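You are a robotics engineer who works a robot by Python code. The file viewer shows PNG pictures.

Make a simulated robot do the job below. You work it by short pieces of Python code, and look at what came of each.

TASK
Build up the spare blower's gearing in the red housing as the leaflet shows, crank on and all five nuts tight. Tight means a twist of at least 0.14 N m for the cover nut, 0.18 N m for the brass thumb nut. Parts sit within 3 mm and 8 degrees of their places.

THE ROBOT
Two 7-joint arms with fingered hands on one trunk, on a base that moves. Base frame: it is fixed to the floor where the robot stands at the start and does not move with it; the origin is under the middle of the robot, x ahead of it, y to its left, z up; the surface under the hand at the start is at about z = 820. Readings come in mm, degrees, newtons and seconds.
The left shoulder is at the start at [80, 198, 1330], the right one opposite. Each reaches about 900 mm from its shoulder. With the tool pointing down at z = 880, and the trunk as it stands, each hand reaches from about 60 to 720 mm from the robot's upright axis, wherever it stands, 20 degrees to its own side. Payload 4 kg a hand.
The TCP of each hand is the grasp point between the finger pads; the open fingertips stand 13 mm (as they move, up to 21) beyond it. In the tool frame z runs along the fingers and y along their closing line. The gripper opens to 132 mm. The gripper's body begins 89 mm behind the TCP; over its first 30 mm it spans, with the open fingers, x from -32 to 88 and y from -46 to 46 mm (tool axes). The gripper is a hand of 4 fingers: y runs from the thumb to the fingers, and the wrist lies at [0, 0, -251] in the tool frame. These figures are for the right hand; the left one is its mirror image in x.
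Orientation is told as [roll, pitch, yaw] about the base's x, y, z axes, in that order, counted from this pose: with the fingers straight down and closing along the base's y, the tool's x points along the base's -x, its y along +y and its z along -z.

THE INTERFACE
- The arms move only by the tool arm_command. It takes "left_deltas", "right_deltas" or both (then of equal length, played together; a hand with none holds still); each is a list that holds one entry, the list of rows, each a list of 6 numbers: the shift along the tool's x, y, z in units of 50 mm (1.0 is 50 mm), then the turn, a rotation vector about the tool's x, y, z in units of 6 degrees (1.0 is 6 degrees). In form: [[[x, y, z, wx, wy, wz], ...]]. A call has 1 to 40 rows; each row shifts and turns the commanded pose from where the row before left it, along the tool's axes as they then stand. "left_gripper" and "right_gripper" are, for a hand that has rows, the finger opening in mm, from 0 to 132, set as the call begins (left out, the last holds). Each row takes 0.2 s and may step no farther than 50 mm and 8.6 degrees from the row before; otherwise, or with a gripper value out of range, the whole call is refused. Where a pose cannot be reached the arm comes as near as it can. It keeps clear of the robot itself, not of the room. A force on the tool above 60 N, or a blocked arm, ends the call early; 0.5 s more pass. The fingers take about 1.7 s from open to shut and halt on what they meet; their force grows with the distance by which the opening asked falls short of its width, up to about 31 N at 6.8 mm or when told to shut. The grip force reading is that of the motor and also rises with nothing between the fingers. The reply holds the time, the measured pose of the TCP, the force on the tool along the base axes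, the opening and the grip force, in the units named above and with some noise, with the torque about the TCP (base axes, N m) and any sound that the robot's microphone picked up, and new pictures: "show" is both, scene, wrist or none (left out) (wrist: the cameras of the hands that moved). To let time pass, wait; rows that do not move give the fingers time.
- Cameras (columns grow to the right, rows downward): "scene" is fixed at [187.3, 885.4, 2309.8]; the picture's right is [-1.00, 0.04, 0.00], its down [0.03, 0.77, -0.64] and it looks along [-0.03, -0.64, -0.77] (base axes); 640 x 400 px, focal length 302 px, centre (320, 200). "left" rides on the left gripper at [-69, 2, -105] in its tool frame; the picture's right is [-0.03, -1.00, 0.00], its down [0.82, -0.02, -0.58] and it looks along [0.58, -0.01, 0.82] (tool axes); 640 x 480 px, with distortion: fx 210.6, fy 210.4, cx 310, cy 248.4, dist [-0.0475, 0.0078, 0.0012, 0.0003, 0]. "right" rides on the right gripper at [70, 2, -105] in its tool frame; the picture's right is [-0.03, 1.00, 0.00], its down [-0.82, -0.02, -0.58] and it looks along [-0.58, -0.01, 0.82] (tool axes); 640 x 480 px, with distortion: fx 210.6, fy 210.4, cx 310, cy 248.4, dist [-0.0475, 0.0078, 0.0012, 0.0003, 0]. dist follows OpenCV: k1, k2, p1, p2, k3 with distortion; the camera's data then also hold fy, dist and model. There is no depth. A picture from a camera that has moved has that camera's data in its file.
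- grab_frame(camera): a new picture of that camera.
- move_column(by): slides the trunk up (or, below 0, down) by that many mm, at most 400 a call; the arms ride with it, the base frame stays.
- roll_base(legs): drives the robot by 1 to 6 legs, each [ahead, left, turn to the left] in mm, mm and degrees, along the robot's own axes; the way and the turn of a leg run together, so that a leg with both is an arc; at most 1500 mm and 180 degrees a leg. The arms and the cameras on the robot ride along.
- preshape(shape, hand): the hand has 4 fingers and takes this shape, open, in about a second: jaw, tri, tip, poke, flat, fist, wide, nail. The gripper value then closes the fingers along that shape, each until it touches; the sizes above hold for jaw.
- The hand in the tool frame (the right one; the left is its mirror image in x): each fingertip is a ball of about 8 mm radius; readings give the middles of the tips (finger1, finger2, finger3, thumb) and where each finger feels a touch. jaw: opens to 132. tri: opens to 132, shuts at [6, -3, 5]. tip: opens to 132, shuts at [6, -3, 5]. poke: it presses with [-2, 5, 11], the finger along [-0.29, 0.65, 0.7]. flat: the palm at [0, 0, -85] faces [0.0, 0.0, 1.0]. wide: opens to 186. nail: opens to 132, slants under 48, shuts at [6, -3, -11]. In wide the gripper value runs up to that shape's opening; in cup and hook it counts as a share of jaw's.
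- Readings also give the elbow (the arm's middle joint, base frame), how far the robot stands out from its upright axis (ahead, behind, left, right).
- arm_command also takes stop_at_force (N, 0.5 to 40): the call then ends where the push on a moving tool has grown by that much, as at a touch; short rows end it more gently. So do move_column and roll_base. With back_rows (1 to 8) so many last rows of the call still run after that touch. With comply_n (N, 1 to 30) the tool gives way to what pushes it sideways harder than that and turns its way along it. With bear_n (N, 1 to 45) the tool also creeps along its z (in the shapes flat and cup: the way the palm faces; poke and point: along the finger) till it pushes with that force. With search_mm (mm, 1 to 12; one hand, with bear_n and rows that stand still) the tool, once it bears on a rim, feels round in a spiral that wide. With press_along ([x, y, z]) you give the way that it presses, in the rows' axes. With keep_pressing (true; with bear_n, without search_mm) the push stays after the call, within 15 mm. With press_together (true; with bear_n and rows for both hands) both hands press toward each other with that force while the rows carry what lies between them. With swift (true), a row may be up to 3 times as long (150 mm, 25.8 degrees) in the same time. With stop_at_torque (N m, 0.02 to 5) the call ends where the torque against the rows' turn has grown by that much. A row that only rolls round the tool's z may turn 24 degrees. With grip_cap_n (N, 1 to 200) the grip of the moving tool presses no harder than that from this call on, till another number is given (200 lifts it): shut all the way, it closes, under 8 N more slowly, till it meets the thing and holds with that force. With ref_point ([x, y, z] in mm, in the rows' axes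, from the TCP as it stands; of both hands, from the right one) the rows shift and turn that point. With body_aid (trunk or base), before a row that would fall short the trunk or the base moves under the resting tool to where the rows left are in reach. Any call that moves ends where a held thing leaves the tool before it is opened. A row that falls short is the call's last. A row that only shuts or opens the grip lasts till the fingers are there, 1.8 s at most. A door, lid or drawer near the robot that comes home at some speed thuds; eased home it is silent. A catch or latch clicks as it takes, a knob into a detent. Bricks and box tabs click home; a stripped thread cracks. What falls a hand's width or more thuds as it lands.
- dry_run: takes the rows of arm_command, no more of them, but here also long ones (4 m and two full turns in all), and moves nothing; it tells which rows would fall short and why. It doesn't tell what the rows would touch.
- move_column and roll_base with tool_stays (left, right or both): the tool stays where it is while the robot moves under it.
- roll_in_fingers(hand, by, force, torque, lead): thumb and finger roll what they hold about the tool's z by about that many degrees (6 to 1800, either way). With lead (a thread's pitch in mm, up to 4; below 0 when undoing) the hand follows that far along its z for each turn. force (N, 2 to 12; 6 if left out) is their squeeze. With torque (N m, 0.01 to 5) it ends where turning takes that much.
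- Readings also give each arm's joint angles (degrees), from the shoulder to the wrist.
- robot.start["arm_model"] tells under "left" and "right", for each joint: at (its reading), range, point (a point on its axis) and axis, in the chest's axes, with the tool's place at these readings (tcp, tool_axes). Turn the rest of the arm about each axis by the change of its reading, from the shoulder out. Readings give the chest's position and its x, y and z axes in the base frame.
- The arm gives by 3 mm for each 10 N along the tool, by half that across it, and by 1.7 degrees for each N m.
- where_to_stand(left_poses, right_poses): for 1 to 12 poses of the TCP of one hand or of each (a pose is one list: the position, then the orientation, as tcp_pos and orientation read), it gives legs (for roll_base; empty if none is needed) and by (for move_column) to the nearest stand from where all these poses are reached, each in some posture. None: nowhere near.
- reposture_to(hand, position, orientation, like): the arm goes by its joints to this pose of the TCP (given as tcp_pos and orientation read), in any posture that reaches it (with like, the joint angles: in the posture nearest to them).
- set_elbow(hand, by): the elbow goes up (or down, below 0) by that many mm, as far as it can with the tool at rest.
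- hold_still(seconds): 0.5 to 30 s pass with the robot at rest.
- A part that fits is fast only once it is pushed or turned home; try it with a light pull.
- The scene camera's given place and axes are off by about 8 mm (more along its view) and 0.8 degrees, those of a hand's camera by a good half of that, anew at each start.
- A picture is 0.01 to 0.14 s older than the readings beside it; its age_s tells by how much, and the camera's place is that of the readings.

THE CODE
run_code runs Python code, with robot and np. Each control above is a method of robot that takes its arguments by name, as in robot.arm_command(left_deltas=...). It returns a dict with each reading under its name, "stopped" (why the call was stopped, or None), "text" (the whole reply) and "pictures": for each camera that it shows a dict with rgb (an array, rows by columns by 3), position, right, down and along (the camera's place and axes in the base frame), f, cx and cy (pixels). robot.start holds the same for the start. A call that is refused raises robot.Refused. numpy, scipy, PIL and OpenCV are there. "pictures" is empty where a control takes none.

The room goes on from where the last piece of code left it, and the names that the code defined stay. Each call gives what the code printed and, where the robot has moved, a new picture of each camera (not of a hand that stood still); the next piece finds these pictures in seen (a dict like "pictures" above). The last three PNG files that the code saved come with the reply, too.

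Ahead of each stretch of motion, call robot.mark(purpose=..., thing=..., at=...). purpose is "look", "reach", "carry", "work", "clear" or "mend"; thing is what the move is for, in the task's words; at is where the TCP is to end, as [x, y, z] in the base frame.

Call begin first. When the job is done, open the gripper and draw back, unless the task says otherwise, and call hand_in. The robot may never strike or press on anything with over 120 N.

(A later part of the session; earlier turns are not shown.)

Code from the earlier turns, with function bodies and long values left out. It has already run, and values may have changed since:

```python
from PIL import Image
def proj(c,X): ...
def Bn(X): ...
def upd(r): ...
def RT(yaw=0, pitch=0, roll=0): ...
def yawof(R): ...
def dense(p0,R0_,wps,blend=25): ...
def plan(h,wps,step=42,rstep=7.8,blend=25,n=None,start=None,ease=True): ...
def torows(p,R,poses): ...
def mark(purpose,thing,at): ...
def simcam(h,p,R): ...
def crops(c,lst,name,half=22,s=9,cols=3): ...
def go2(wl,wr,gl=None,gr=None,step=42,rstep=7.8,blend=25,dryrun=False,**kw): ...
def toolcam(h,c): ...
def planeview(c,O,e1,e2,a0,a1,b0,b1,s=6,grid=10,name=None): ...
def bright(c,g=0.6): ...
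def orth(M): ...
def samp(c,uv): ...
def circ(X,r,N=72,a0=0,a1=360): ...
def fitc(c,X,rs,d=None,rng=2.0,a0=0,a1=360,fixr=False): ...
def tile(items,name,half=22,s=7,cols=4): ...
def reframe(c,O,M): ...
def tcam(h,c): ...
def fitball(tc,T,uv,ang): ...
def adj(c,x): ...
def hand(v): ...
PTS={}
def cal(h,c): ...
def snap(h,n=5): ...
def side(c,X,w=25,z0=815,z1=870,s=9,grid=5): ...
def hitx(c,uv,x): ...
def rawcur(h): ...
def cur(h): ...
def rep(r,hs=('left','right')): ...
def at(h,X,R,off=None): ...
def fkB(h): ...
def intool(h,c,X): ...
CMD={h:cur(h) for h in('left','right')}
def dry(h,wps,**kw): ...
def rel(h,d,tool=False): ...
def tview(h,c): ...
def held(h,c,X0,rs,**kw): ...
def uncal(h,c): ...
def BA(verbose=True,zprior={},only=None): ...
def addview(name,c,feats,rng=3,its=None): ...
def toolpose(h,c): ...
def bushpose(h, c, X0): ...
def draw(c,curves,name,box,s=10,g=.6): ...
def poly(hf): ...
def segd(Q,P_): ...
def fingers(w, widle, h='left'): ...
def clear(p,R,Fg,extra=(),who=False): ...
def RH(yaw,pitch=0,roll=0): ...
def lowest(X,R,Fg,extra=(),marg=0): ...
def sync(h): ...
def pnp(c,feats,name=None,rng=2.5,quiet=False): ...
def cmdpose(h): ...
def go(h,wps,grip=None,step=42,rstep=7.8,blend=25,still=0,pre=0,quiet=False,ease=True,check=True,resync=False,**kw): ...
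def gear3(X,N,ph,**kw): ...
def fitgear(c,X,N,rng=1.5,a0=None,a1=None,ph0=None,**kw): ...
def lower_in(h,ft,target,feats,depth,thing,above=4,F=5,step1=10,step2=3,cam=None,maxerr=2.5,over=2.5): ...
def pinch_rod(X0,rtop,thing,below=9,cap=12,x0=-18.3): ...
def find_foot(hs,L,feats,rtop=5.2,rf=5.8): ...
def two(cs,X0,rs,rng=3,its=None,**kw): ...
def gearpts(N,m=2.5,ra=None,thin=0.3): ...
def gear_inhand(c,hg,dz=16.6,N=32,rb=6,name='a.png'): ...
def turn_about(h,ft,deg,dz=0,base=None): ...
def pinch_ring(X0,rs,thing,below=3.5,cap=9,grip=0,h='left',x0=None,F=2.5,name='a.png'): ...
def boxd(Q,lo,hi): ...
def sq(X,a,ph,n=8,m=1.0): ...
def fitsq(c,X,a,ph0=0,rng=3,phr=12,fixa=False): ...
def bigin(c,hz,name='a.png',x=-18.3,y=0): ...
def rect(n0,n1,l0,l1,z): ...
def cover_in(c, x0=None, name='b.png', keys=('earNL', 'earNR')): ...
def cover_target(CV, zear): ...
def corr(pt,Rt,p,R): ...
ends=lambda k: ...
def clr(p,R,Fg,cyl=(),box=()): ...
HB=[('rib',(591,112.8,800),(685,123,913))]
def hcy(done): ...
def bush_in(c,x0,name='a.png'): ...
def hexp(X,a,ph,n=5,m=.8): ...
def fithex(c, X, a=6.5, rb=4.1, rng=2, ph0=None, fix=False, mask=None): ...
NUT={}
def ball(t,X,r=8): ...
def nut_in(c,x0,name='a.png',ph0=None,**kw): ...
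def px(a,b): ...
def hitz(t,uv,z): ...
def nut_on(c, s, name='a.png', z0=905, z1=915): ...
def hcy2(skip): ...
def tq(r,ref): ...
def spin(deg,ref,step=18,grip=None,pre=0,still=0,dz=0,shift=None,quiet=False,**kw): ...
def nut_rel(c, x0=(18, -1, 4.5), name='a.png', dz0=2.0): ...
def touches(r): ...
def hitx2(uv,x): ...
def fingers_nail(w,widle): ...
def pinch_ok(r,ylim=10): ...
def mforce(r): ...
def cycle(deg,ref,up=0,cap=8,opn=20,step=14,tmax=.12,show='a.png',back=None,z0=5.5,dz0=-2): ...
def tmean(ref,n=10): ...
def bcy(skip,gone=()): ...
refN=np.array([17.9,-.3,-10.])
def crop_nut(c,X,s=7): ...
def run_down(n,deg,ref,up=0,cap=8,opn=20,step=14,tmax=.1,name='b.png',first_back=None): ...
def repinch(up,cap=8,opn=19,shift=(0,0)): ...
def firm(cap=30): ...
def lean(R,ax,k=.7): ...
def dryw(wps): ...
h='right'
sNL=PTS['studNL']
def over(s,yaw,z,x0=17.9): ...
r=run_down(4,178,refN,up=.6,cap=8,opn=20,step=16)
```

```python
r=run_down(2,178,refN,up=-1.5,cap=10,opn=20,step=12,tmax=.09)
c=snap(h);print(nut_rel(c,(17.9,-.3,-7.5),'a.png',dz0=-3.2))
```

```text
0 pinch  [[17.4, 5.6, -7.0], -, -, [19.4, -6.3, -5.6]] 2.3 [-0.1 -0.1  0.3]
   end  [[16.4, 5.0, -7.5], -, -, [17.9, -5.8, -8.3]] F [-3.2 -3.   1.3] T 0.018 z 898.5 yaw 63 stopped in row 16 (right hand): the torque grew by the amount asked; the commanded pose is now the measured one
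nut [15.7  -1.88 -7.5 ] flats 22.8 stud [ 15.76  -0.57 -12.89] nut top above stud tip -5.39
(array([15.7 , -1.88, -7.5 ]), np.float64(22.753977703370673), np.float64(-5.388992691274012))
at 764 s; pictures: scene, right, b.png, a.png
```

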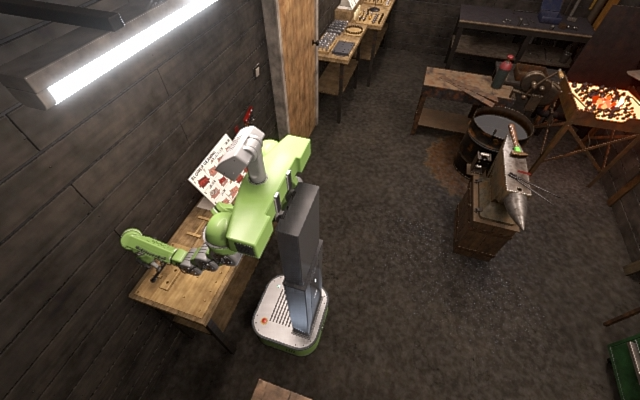

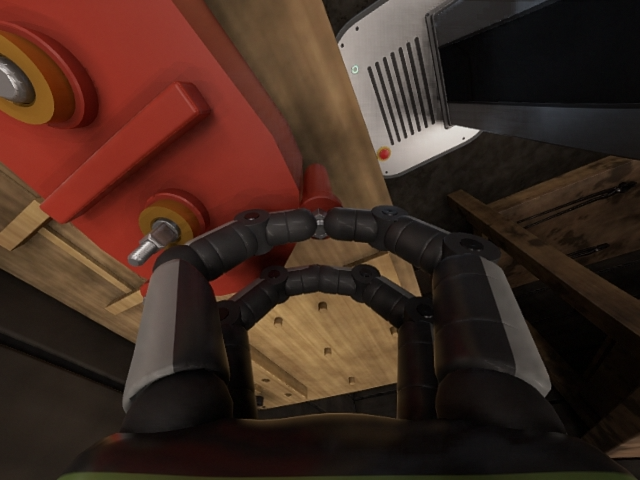

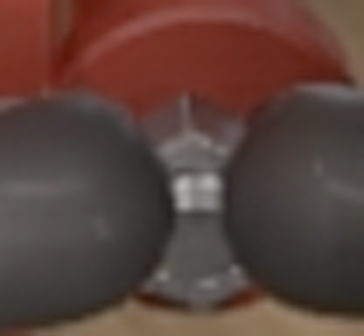

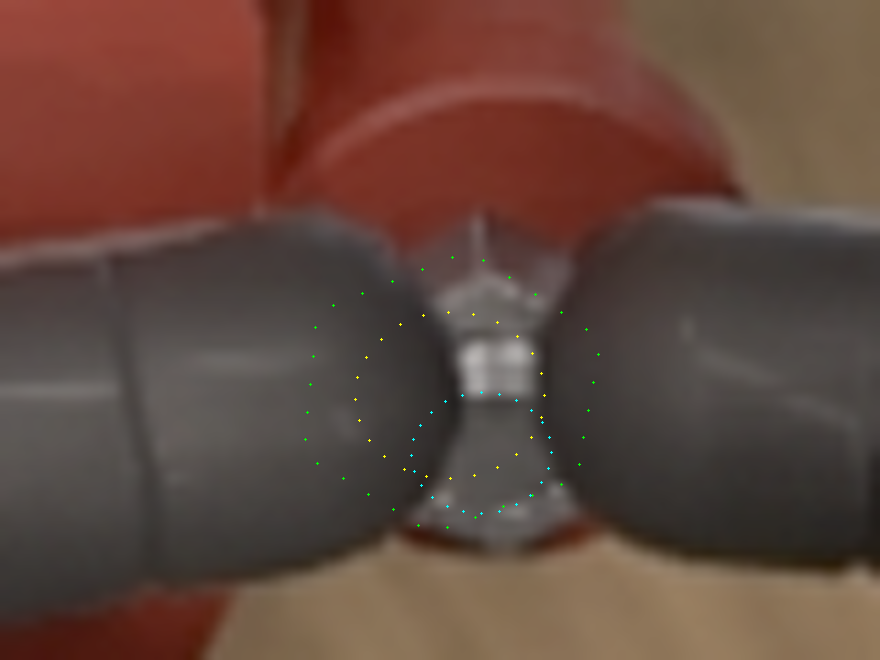

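```python
r=spin(-162,refN,step=20,grip=20,pre=1,swift=True,dz=-.6,still=1)
c=snap(h);print(nut_rel(c,(17.9,-.3,-8),'a.png',dz0=-3.2))
X,ph=nut_in(c,(17.9,-.3,-8),None)
c2,o=pnp(c,[('tL',[12.5]),('eNL',[13],dict(a0=0,a1=180)),('tM',[12.5])],name='c.png',rng=3);print(toolpose(h,c2)[0]);nut_on(c2,sNL,'b.png',905,910)
```

```text
t 768.4 stopped None
 right p [563.9 175.5 897.7] (raw [-1.   0.3 -0. ]) ori [  -0.2    0.2 -134.3] F [ 0.6 -0.8  1. ] T [-0.02 -0.02 -0.02] w 20.7 gf 0.1 q [ -27  -56   70   90  133  131 -156]
  torque on the axis -0.002
nut [16.82 -0.47 -8.  ] flats 47.5 stud [ 16.84  -0.23 -10.33] nut top above stud tip -2.33
(array([16.82, -0.47, -8.  ]), np.float64(47.472428336495526), np.float64(-2.3340013743117396))
nut in hand [17.02 -0.46 -8.  ] flats 48.1 a 6.43
pnp shift [-1.4  -0.92 -0.2 ] rot [-0.04 -0.04 -0.02] {'tL': [0.1, -1.6], 'eNL': [0.2, 3.9], 'tM': [-0.3, 0.2]}
[562.42 174.59 897.55]
nut top [574.89 188.03 908.42] flats 34.0
at 768 s; pictures: scene, right, a.png, c.png, b.png
```

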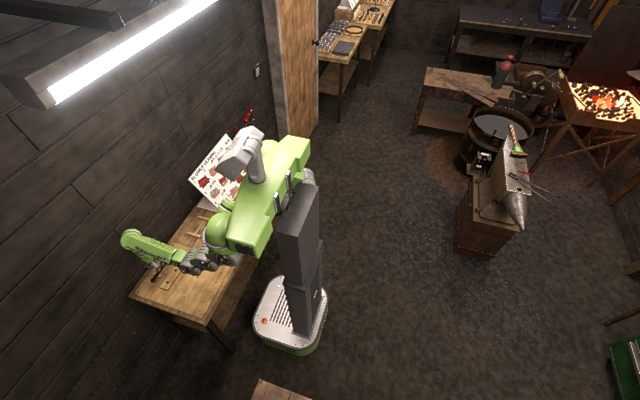

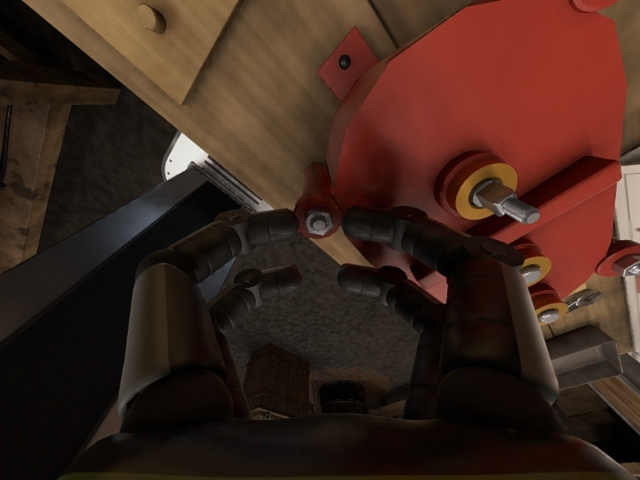

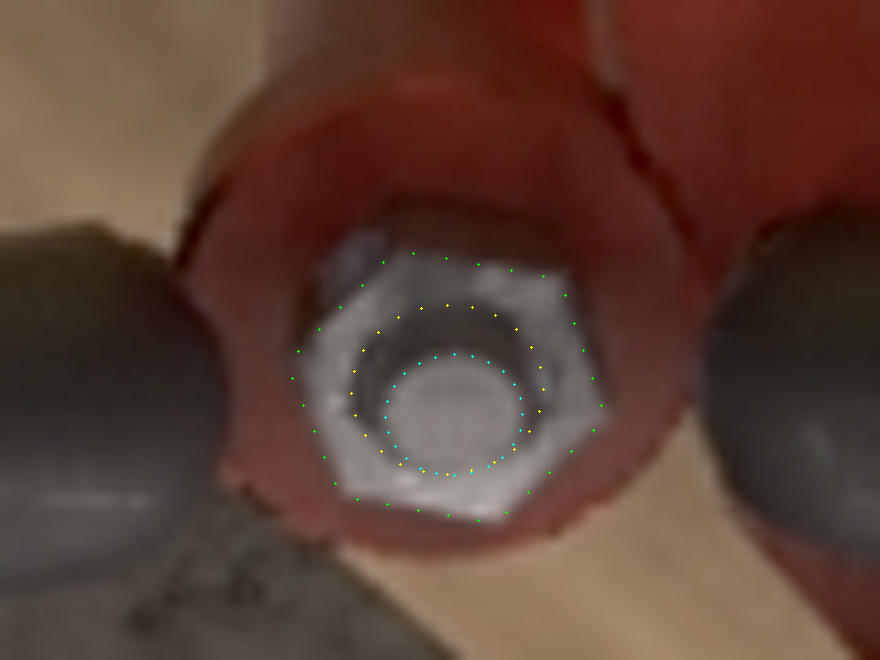

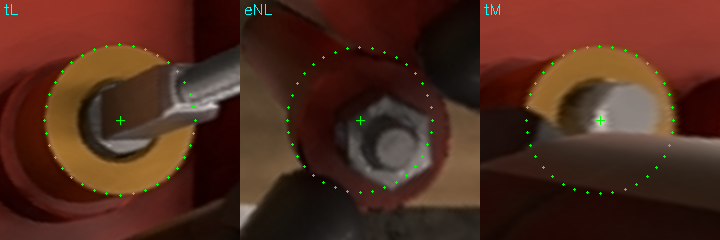

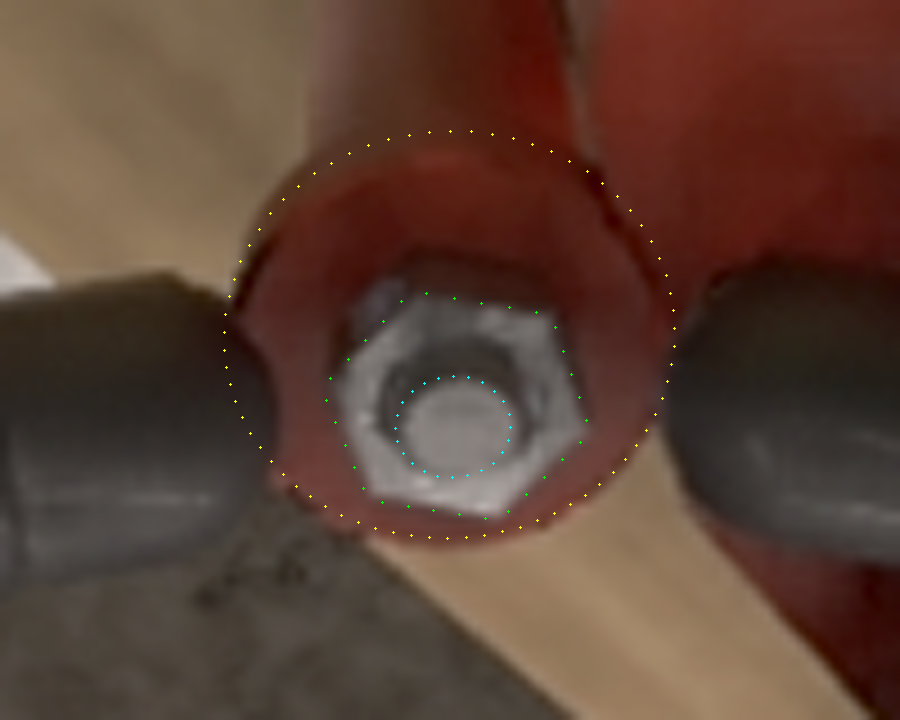

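```python
r=go(h,[rel(h,(0,0,2))],quiet=True)
r=go(h,[],grip=0,still=3,grip_cap_n=9,quiet=True);print('pinch',touches(r),r[h+'_width'],mforce(r),pinch_ok(r))
if pinch_ok(r):
    r=spin(178,refN,step=14,stop_at_torque=.12,swift=True,still=1)
    Image.fromarray(crop_nut(snap(h),refN)).save('a.png')
    if not r['stopped']: r=run_down(1,178,refN,up=0,cap=9,opn=20,step=12,tmax=.12)
```

```text
pinch  [[16.4, 6.4, -5.0], -, -, [20.3, -8.1, -5.5]] 5.8 [ 0.4 -0.5  0.2] True
t 773.5 stopped None
 right p [586.4 201.8 901.7] (raw [-0.1 -0.3  0.1]) ori [ 0.3  0.  47.3] F [-1.3  1.1  3.3] T [-0.05  0.01 -0.04] w 4.2 gf 8.9 q [-30 -30  43 102 115 153   8]
 | right_touch: [[20.7, 6.7, -4.2], -, -, [16.7, -8.0, -3.8]]
  torque on the axis -0.01
0 pinch  [[20.7, 5.6, -5.3], -, -, [16.3, -7.9, -5.8]] 4.9 [ 0.4 -0.9  0.8]
   end  [[18.6, 6.1, -4.2], -, -, [15.9, -8.8, -3.8]] F [-1.9  0.7  5.5] T 0.004 z 901.2 yaw 47 None
at 782 s; pictures: scene, right, a.png, b.png
```

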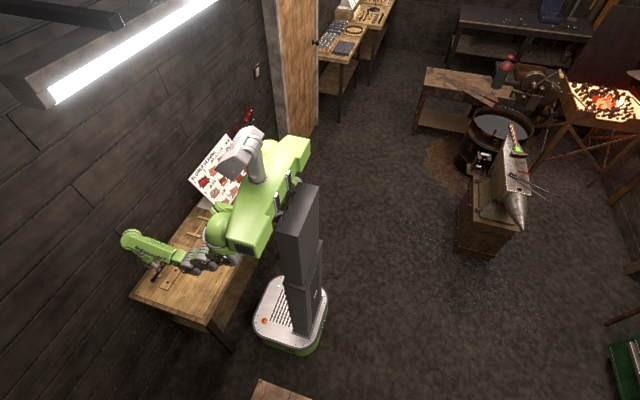

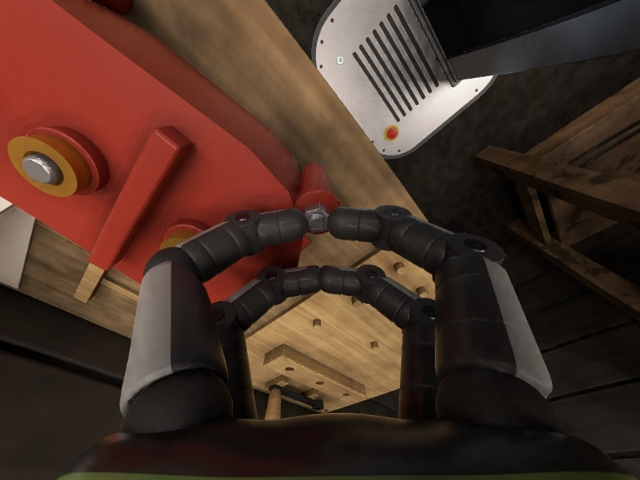

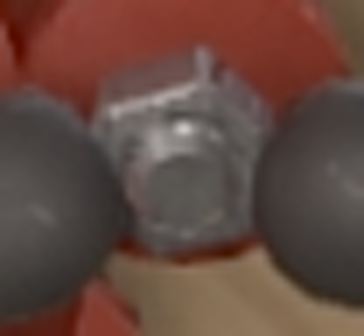

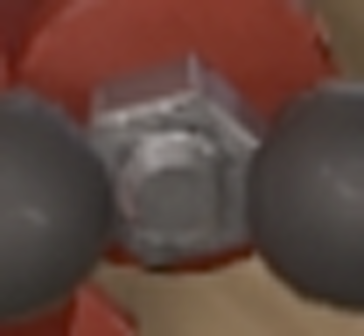

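```python
r=spin(-165,refN,step=20,grip=19,pre=1,swift=True,dz=1.0,still=1)
c=snap(h);print(nut_rel(c,(17.9,-.3,-8),'a.png',dz0=-3.2))
X,ph=nut_in(c,(17.9,-.3,-8),None)
c2,o=pnp(c,[('tL',[12.5]),('studNL',[3.1])],name='c.png',rng=3);print(toolpose(h,c2)[0])
```

```text
t 787.4 stopped None
 right p [562.  178.6 899.6] (raw [-1.6 -1.4 -1.2]) ori [  -0.1   -0.1 -147.4] F [-0.3  0.1  0.1] T [ 0.02 -0.02  0.01] w 18.5 gf 0.1 q [ -28  -55   69   91  132  132 -142]
  torque on the axis 0.006
nut [18.19 -0.38 -8.  ] flats 30.9 stud [ 18.19  -0.43 -10.77] nut top above stud tip -2.77
(array([18.19, -0.38, -8.  ]), np.float64(30.938820731136083), np.float64(-2.772493699556847))
nut in hand [18.31 -0.35 -8.  ] flats 30.8 a 6.44
pnp shift [-2.57 -0.6  -1.02] rot [-0.05 -0.02 -0.03] {'tL': [-0.2, -0.2], 'studNL': [0.2, 0.4]}
[559.33 177.98 898.66]
at 787 s; pictures: scene, right, a.png, c.png
```

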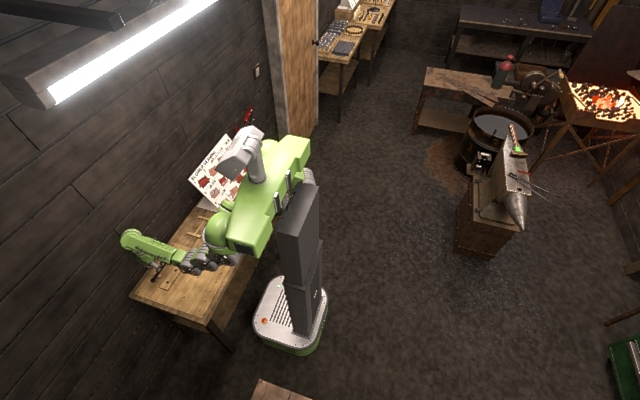

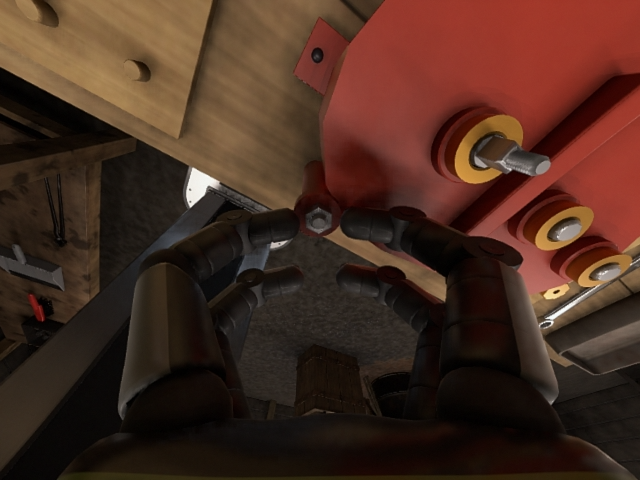

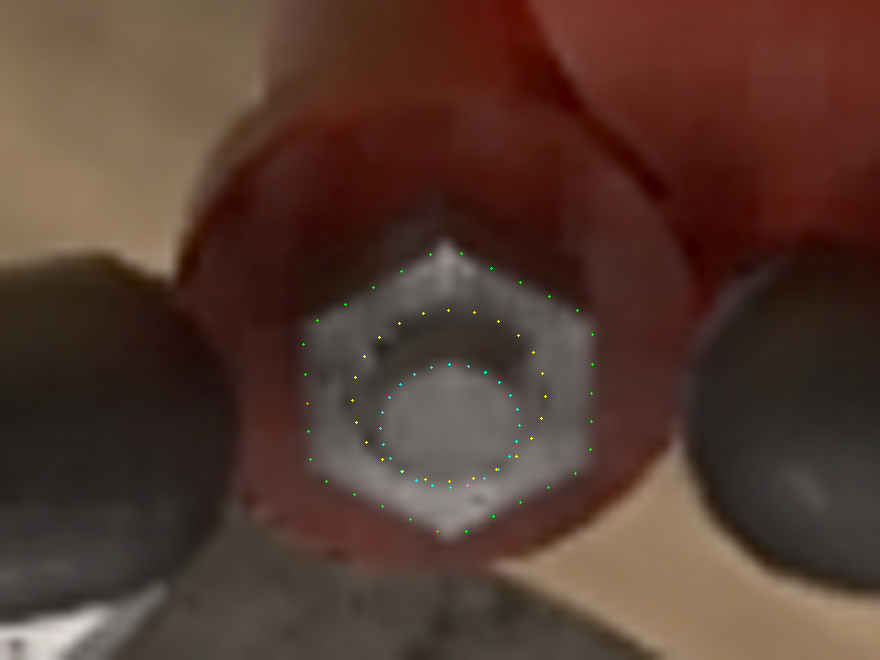

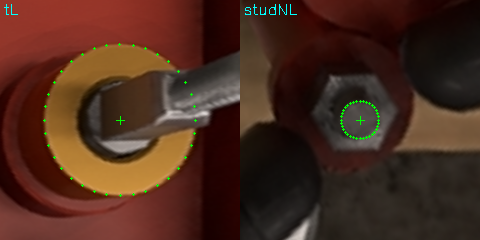

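```python
refT=np.array([17.9,-.4,-8])
r=firm(20)
if pinch_ok(r):
    r=spin(160,refT,step=6,stop_at_torque=.16,still=1)
    Image.fromarray(crop_nut(snap(h),refN)).save('a.png');tmean(refT,6)
```

```text
grip 19.9  [[18.1, 6.0, -5.3], -, -, [18.4, -7.2, -6.5]] [-0.2 -0.2  0.2]
t 790.6 stopped stopped in row 4 (right hand): the torque grew by the amount asked; the commanded pose is now the measured one
 right p [558.5 183.3 901.7] (raw [-1.4 -0.6 -0.4]) ori [  -0.1   -0.1 -167.8] F [-0.1 -0.4  1.1] T [ 0.02 -0.05  0.07] w 2.4 gf 20.0 q [ -29  -53   66   93  130  134 -122]
 | right_touch: [[16.4, 5.6, -4.3], -, -, [21.5, -8.1, -3.4]]
 | stopped in row 4 (right hand): the torque grew by the amount asked; the commanded pose is now the measured one
  torque on the axis 0.078
torque 0.099 +- 0.010 F [-0.1 -0.3  1.6] t 793.6
at 794 s; pictures: scene, right, a.png
```

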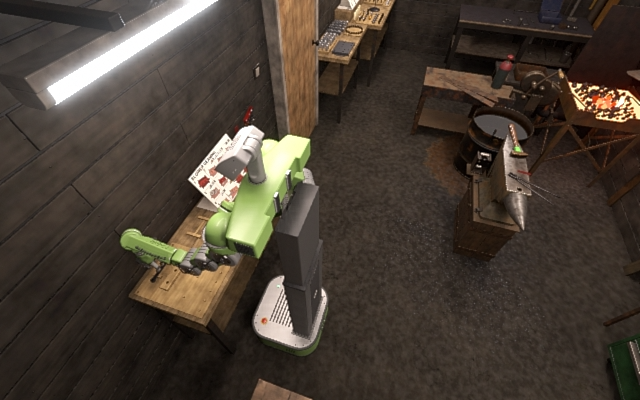

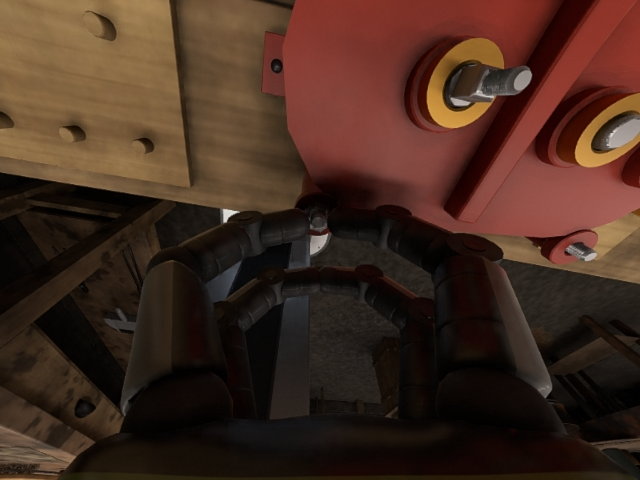

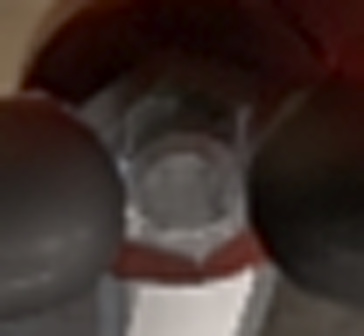

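```python
r=spin(-12,refT,step=8,grip=16,pre=1,dz=2.2,still=1)
c=snap(h);print(nut_rel(c,(17.9,-.3,-8),'a.png',dz0=-3.2))
X,ph=nut_in(c,(17.9,-.3,-8),None)
c2,o=pnp(c,[('tL',[12.5]),('studNL',[3.1]),('tM',[12.5])],name='c.png',rng=3);print(toolpose(h,c2)[0])
```

```text
t 795.4 stopped None
 right p [559.5 179.7 900.3] (raw [-0.4 -0.3 -2. ]) ori [  -0.2   -0.3 -156.2] F [-0.8  0.7 -0.1] T [-0.04  0.02  0.  ] w 15.6 gf 0.0 q [ -28  -54   68   92  131  133 -134]
  torque on the axis -0.017
nut [18.1  -1.04 -8.  ] flats 28.7 stud [ 18.1   -1.02 -10.73] nut top above stud tip -2.73
(array([18.1 , -1.04, -8.  ]), np.float64(28.719807937426815), np.float64(-2.7290514494015667))
nut in hand [18.26 -0.95 -8.  ] flats 27.1 a 6.53
pnp shift [-1.03 -0.02 -2.41] rot [ 0.01 -0.01  0.15] {'tL': [-0.5, -0.2], 'studNL': [0.3, -3.2], 'tM': [0.1, 0.9]}
[558.45 179.73 897.84]
at 795 s; pictures: scene, right, a.png, c.png
```

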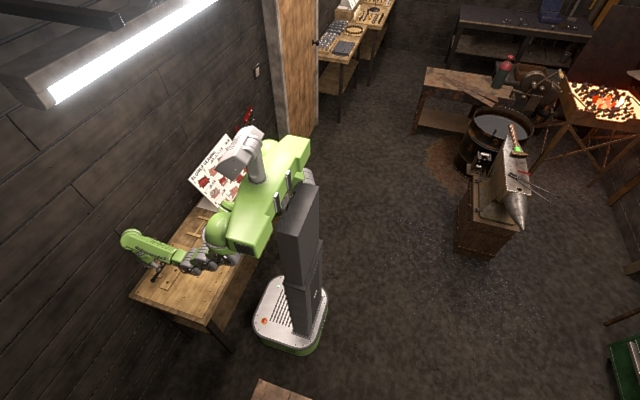

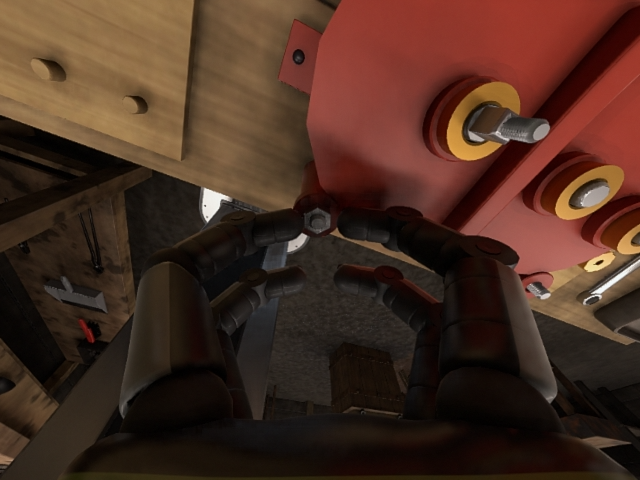

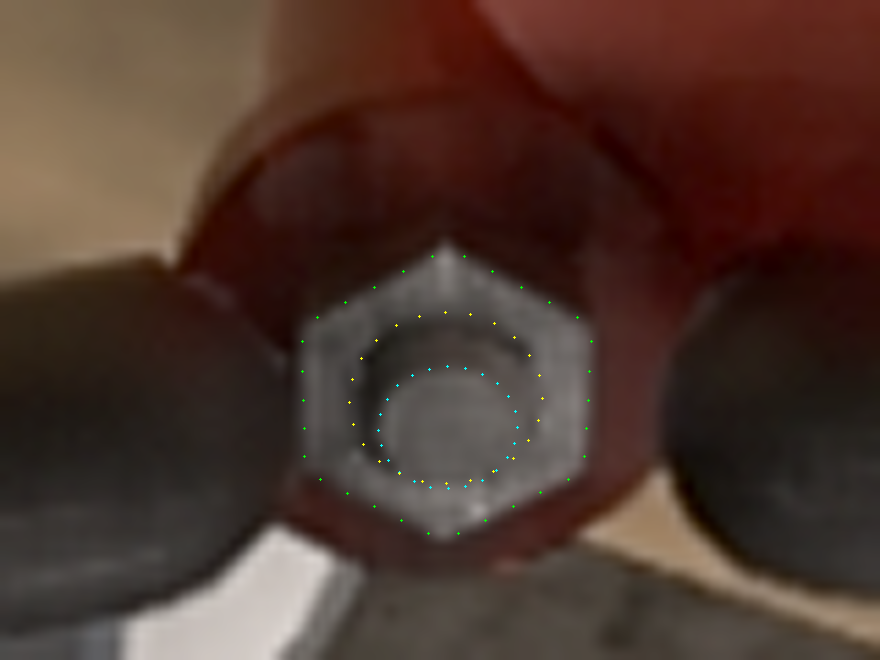

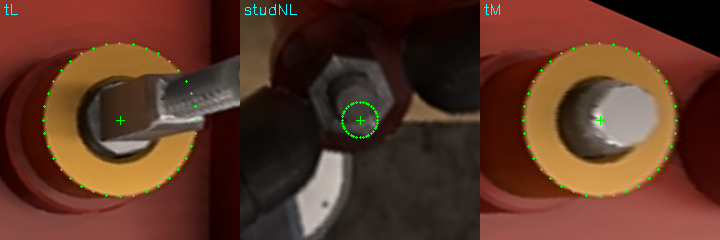

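```python
refT=np.array([18.0,-.9,-8])
r=firm(30)
if pinch_ok(r):
    r=spin(30,refT,step=2,stop_at_torque=.24,still=1)
    Image.fromarray(crop_nut(snap(h),refN)).save('a.png');tmean(refT,6)
```

```text
grip 29.7  [[17.9, 6.0, -4.1], -, -, [15.3, -7.1, -6.2]] [-0.   0.2  0.2]
t 798.9 stopped stopped in row 4 (right hand): the torque grew by the amount asked; the commanded pose is now the measured one
 right p [559.5 181.  900.5] (raw [-2.4  0.7 -0.7]) ori [  -0.3    0.1 -161.7] F [-1.6  0.2  1.5] T [-0.01 -0.04  0.15] w 1.5 gf 30.4 q [ -29  -54   66   93  131  133 -128]
 | right_touch: [[17.3, 6.0, -4.3], -, -, [20.8, -7.5, -4.6]]
 | stopped in row 4 (right hand): the torque grew by the amount asked; the commanded pose is now the measured one
  torque on the axis 0.137
torque 0.140 +- 0.009 F [-0.3  0.3  1.7] t 801.9
at 802 s; pictures: scene, right, a.png
```

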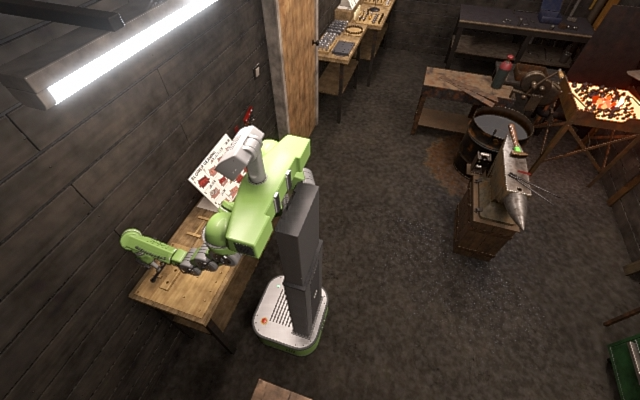

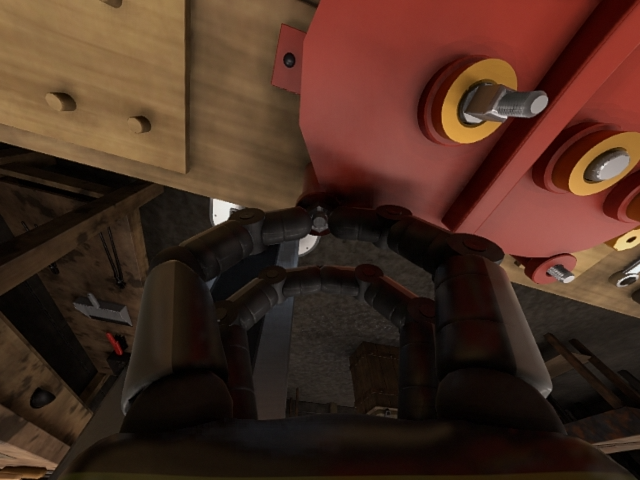

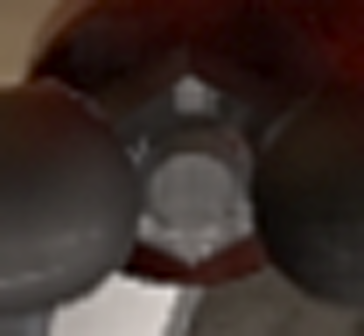

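```python
r=spin(6,refT,step=1.5,stop_at_torque=.2,still=2)
Image.fromarray(crop_nut(snap(h),refN)).save('a.png');tmean(refT,5)
```

```text
t 804.0 stopped None
 right p [558.  183.9 899.6] (raw [-2.3 -0.6 -0.6]) ori [  -0.2   -0.  -167.3] F [ 0.4 -0.2  1.8] T [ 0.04 -0.05  0.27] w 1.3 gf 29.9 q [ -30  -53   65   94  131  134 -122]
 | left_mean force: [0.15, -0.15, 0.07]
 | right_mean force: [0.63, 0.66, 1.24]
 | right_touch: [[15.8, 6.1, -3.8], -, -, [21.7, -7.2, -5.3]]
  torque on the axis 0.275
torque 0.263 +- 0.013 F [0.5 0.6 1.6] t 806.6
at 807 s; pictures: scene, right, a.png
```

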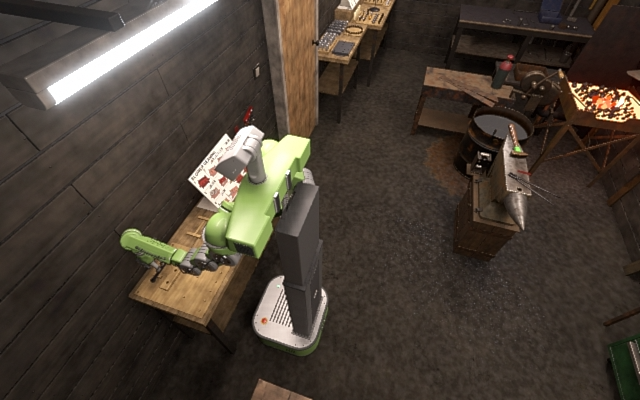

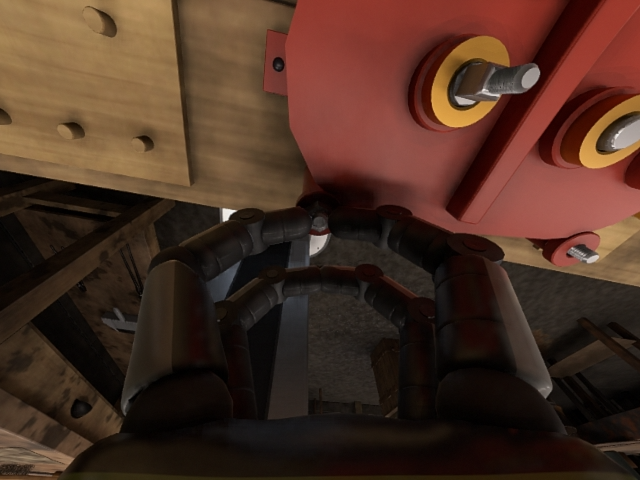

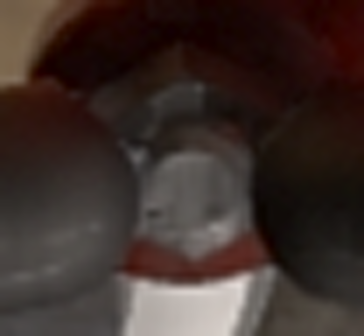

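```python
sNR=PTS['studNR'];n2=NUT['nut2'][0]
PF=np.array([-18.,-.3,0])
def fn_far(w,wi):
    F=fingers_nail(w,wi);F[:,0]*=-1;return F
print('NR far pair')
for y in range(-75,91,10):
    R=RT(y);p=at(h,(sNR[0],sNR[1],899),R,PF)
    print(y,clr(p,R,fn_far(18,18),hcy2('studNR'),HB),clr(p,R,fn_far(13,8),hcy2('studNR'),HB))
print('pick')
for y in (59,-1,-61,-121,119):
    R=RT(y);p=at(h,(n2[0],n2[1],828),R,PF)
    print(y,clr(p,R,fn_far(20,20),bcy('nut2',('nut1','nut4'))[:-6]+bcy('nut2',('nut1','nut4'))[-4:] if 0 else [q for q in bcy('nut2',('nut1','nut4')) if np.linalg.norm(np.array(q[1][:2])-n2[:2])>3],[('housing',(560,5,800),(715,225,915))]))
```

```text
NR far pair
-75 (np.float64(-5.9), 'bushR') (np.float64(-1.8), 'bushR')
-65 (np.float64(-1.0), 'bushR') (np.float64(1.6), 'bushR')
-55 (np.float64(5.3), 'bushR') (np.float64(6.8), 'bushR')
-45 (np.float64(12.1), 'bushR') (np.float64(12.8), 'bossR')
-35 (np.float64(16.6), 'bushM') (np.float64(18.3), 'bossR')
-25 (np.float64(19.8), 'bushM') (np.float64(22.8), 'bushM')
-15 (np.float64(24.9), 'bushM') (np.float64(27.2), 'bossR')
-5 (np.float64(30.2), 'bossR') (np.float64(29.7), 'bossR')
5 (np.float64(33.3), 'bossR') (np.float64(31.9), 'bossR')
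15 (np.float64(30.8), 'bossR') (np.float64(30.1), 'bossR')
25 (np.float64(27.7), 'bossR') (np.float64(27.9), 'bossR')
35 (np.float64(24.3), 'bossR') (np.float64(24.6), 'bossR')
45 (np.float64(19.7), 'bossR') (np.float64(19.6), 'bossR')
55 (np.float64(13.7), 'bossR') (np.float64(14.1), 'bossR')
65 (np.float64(7.0), 'bushR') (np.float64(8.4), 'bushR')
75 (np.float64(0.7), 'bushR') (np.float64(3.1), 'bushR')
85 (np.float64(-4.5), 'bushR') (np.float64(-0.8), 'bushR')
pick
59 (np.float64(-10.0), 'thumb')
-1 (np.float64(-8.4), 'thumb')
-61 (np.float64(3.8), 'peg')
-121 (np.float64(3.0), 'peg')
119 (np.float64(-10.0), 'thumb')
at 807 s; pictures: none, as the robot has not moved
```

```python
p0,R0=CMD[h]
Rp=RT(-61);pP=at(h,(n2[0],n2[1],850),Rp,PF)
wps=[(p0+[0,0,30],R0,8),((575,185,950),RT(150),25),((620,150,958),RT(85),30),((650,100,955),RT(30),30),((645,-10,945),RT(-35),40),(pP+[5,-5,45],RT(-61),25),(pP,Rp)]
wps=[(np.array(w[0],float),)+tuple(w[1:]) for w in wps]
dry(h,wps)
def overF(s,yaw,z): return (at(h,(s[0],s[1],z),RT(yaw),PF),RT(yaw))
w2=wps+[(pP-[0,0,22],Rp),(pP+[0,0,50],Rp),(np.array([590,-30,935.]),RT(0)),overF(sNR,66,925),overF(sNR,66,899)]+[overF(sNR,y,899) for y in (46,26,6,-14,-34,-54)]
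dryw(w2)
```

```text
36 rows: every row is in reach
18 right hand would fall short: row 10 (row 10: the arm would meet the robot's body; short by 3.0 mm and 3.0 degrees; another posture of the arm reaches the last pose; with body_aid the robot looks for a place from which the rows are in reach)
at 807 s; pictures: scene
```

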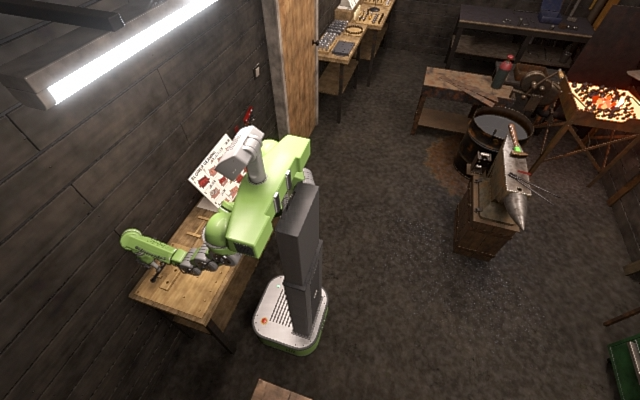

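```python
base=wps+[(pP-[0,0,22],Rp),(pP+[0,0,30],Rp)]
dryw(base+[(np.array([620,0,930.]),RT(-20)),(np.array([610,10,930.]),RT(30)),overF(sNR,66,925),overF(sNR,66,899)]+[overF(sNR,y,899) for y in (46,26,6,-14,-34,-54)])
dryw(base+[(np.array([590,0,930.]),RT(-55)),overF(sNR,-54,925),overF(sNR,-54,899)]+[overF(sNR,y,899) for y in (-34,-14,6,26,46,66)])
print(r['right_elbow'] if 'right_elbow' in r else [k for k in r])
print(Bn(r['right_elbow']),Bn(r['chest_pos']) if 'chest_pos' in r else [k for k in r])
```

```text
19 every row is in reach
18 right hand would fall short: row 11 (row 11: the arm would meet the robot's body; short by 20.0 mm and 0.0 degrees; another posture of the arm reaches the last pose; with body_aid the robot looks for a place from which the rows are in reach)
[281.6, -69.3, 1102.0]
[ 288.43   30.19 1102.  ] ['stopped', 'text', 't', 'left_tcp_pos', 'left_orientation', 'left_wrist_force', 'left_mean force', 'left_ft_torque', 'left_width', 'left_finger_force', 'left_shape', 'left_fingertips', 'left_joint angles', 'left_elbow', 'right_tcp_pos', 'right_orientation', 'right_wrist_force', 'right_mean force', 'right_ft_torque', 'right_width', 'right_finger_force', 'right_shape', 'right_fingertips', 'right_touch', 'right_joint angles', 'right_elbow', "right joints allow a turn about the tool's z of", 'trunk travel left (down, up)', 'robot x, y, heading', 'stands out', 'chest position', 'chest axes', 'pictures']
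at 807 s; pictures: scene
```

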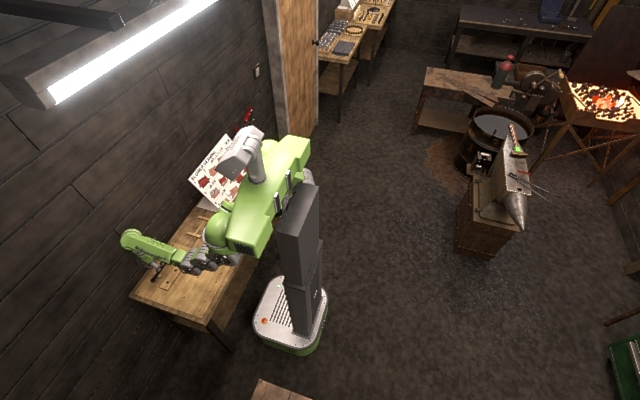

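```python
mark('reach','cover nut',pP)
r=go(h,wps,grip=23,pre=2,still=1)
c=snap(h)
X,ph,a=fithex(c,n2,rng=3);print(X,ph,a,intool(h,c,X))
u=proj(c,X)[0].astype(int);draw(c,[hexp(X,a,ph)[0]],'a.png',(u[0]-60,u[1]-45,u[0]+60,u[1]+45),8,.7)
```

```text
t 815.6 stopped None
 right p [599.7 -61.7 849.9] (raw [-0.3 -1.4 -1.2]) ori [  0.2  -0.1 -61.7] F [0.5 0.2 0.5] T [ 0.06 -0.01  0.03] w 22.6 gf 0.1 q [ 27 -17  16 111 126 141  71]
  cmd [602.3 -63.4 850. ]
[611.17 -77.82 842.07] 30.79875715963125 6.454485322809414 [-19.59   2.46   7.87]
at 816 s; pictures: scene, right, a.png
```

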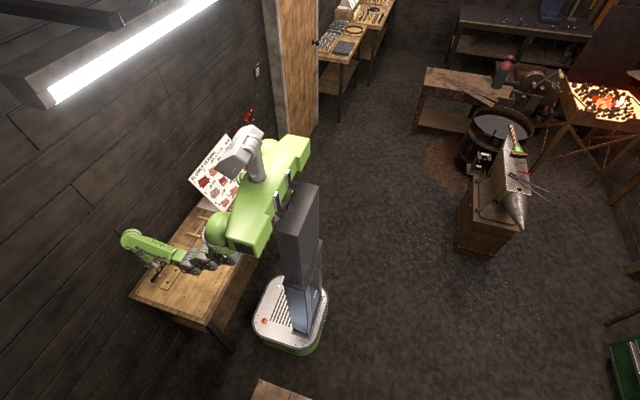

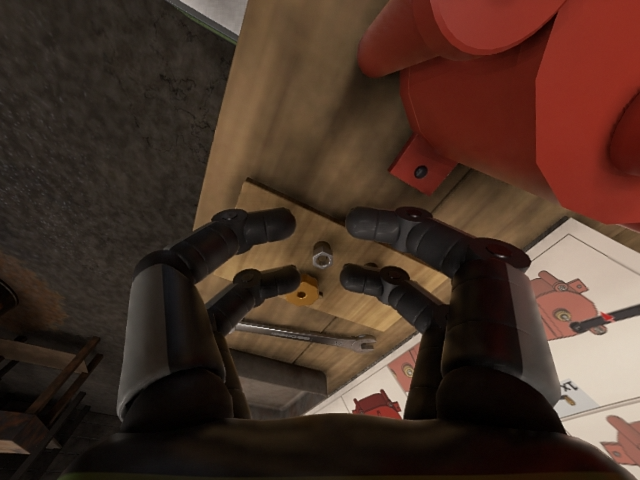

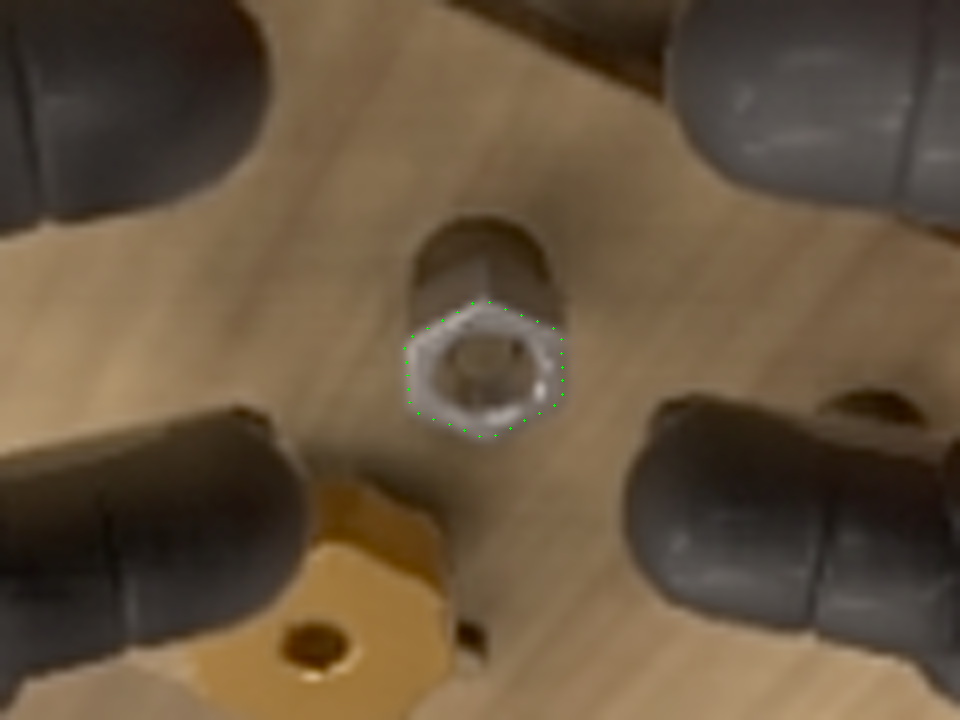

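```python
p,R=toolpose(h,c);tt=R.T@(X-p);print(tt);print(r['right_fingertips'])
d=tt-[-18,0,-13.6]
w=rel(h,d,True);mark('reach','cover nut',w[0])
r=go(h,[rel(h,(d[0],d[1],d[2]*.4),True),w],step=7,blend=3,stop_at_force=3,still=1)
c=snap(h);X,ph=nut_in(c,(-18,0,-13.6),'a.png')
```

```text
[-19.59   2.46   7.87]
[[17.6, 19.6, -11.1], [-18.0, 19.4, -11.1], [-17.9, -19.0, -11.6], [19.4, -20.2, -9.9]]
t 817.2 stopped None
 right p [604.  -62.1 828.7] (raw [-1.4 -1.2  0.2]) ori [  0.2  -0.1 -61.7] F [-0.2 -0.1  0.6] T [ 0.01 -0.04  0.03] w 22.6 gf 0.2 q [ 27 -16  13 109 131 134  76]
  cmd [605.2 -63.6 828.5]
nut in hand [-18.06   0.67 -13.6 ] flats 28.7 a 6.63
at 817 s; pictures: scene, right, a.png
```

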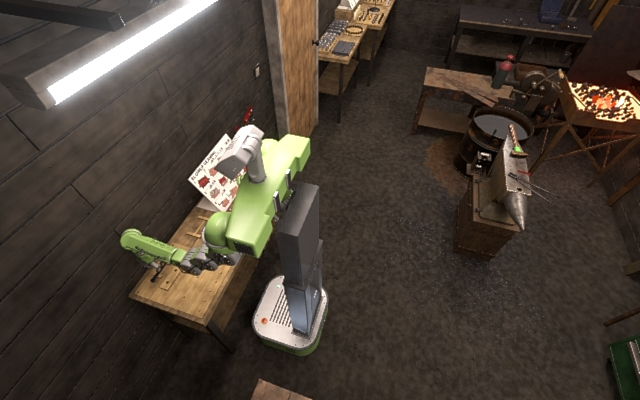

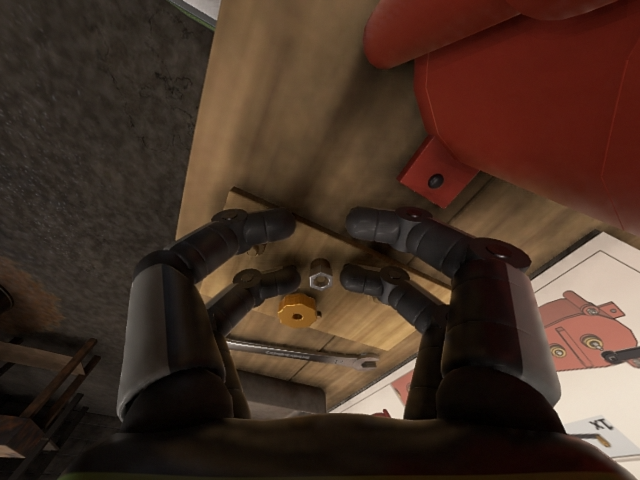

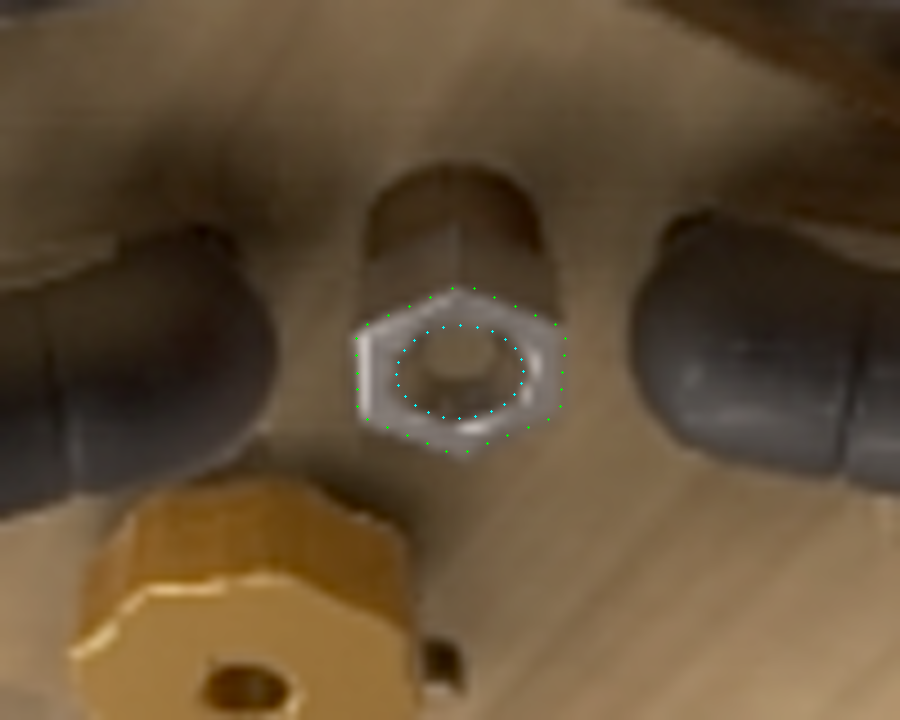

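```python
r=go(h,[],grip=0,still=4,grip_cap_n=6);print(r['right_fingertips'])
c=snap(h);X,ph=nut_in(c,(-18,0,-13.6),'a.png')
if pinch_ok(r):
    w=rel(h,(0,0,16));mark('carry','cover nut',w[0])
    r=go(h,[w],step=6,still=1,stop_at_force=6)
    c=snap(h);X,ph=nut_in(c,(-18,0,-13.6),'b.png')
```

```text
t 819.4 stopped None
 right p [604.1 -62.2 828.7] (raw [-1.5 -1.3  0.3]) ori [  0.2  -0.1 -61.7] F [0.8 0.6 0.9] T [-0.    0.01 -0.03] w 2.6 gf 5.5 q [ 27 -16  13 109 130 134  76]
 | left_mean force: [0.1, -0.24, -0.01]
 | right_mean force: [0.13, 0.06, 0.03]
 | right_touch: [-, [-17.6, 6.6, -10.9], [-18.0, -7.3, -11.5], -]
  cmd [605.2 -63.6 828.5]
[[18.4, 5.6, -11.6], [-18.0, 12.6, -10.8], [-18.2, -11.8, -10.9], [19.2, -6.6, -11.9]]
nut in hand [-18.92   0.19 -13.6 ] flats 32.5 a 6.65
t 820.6 stopped None
 right p [602.7 -61.9 844.5] (raw [-0.5 -2.4 -0.3]) ori [  0.3  -0.1 -61.6] F [-0.1  0.2  0.8] T [0.   0.02 0.01] w 2.7 gf 6.0 q [ 27 -17  15 110 127 139  72]
 | right_touch: [-, [-18.8, 6.1, -11.8], [-17.9, -6.5, -11.0], -]
  cmd [605.2 -63.6 844.5]
nut in hand [-18.84   0.18 -13.6 ] flats 32.0 a 6.64
at 821 s; pictures: scene, right, a.png, b.png
```

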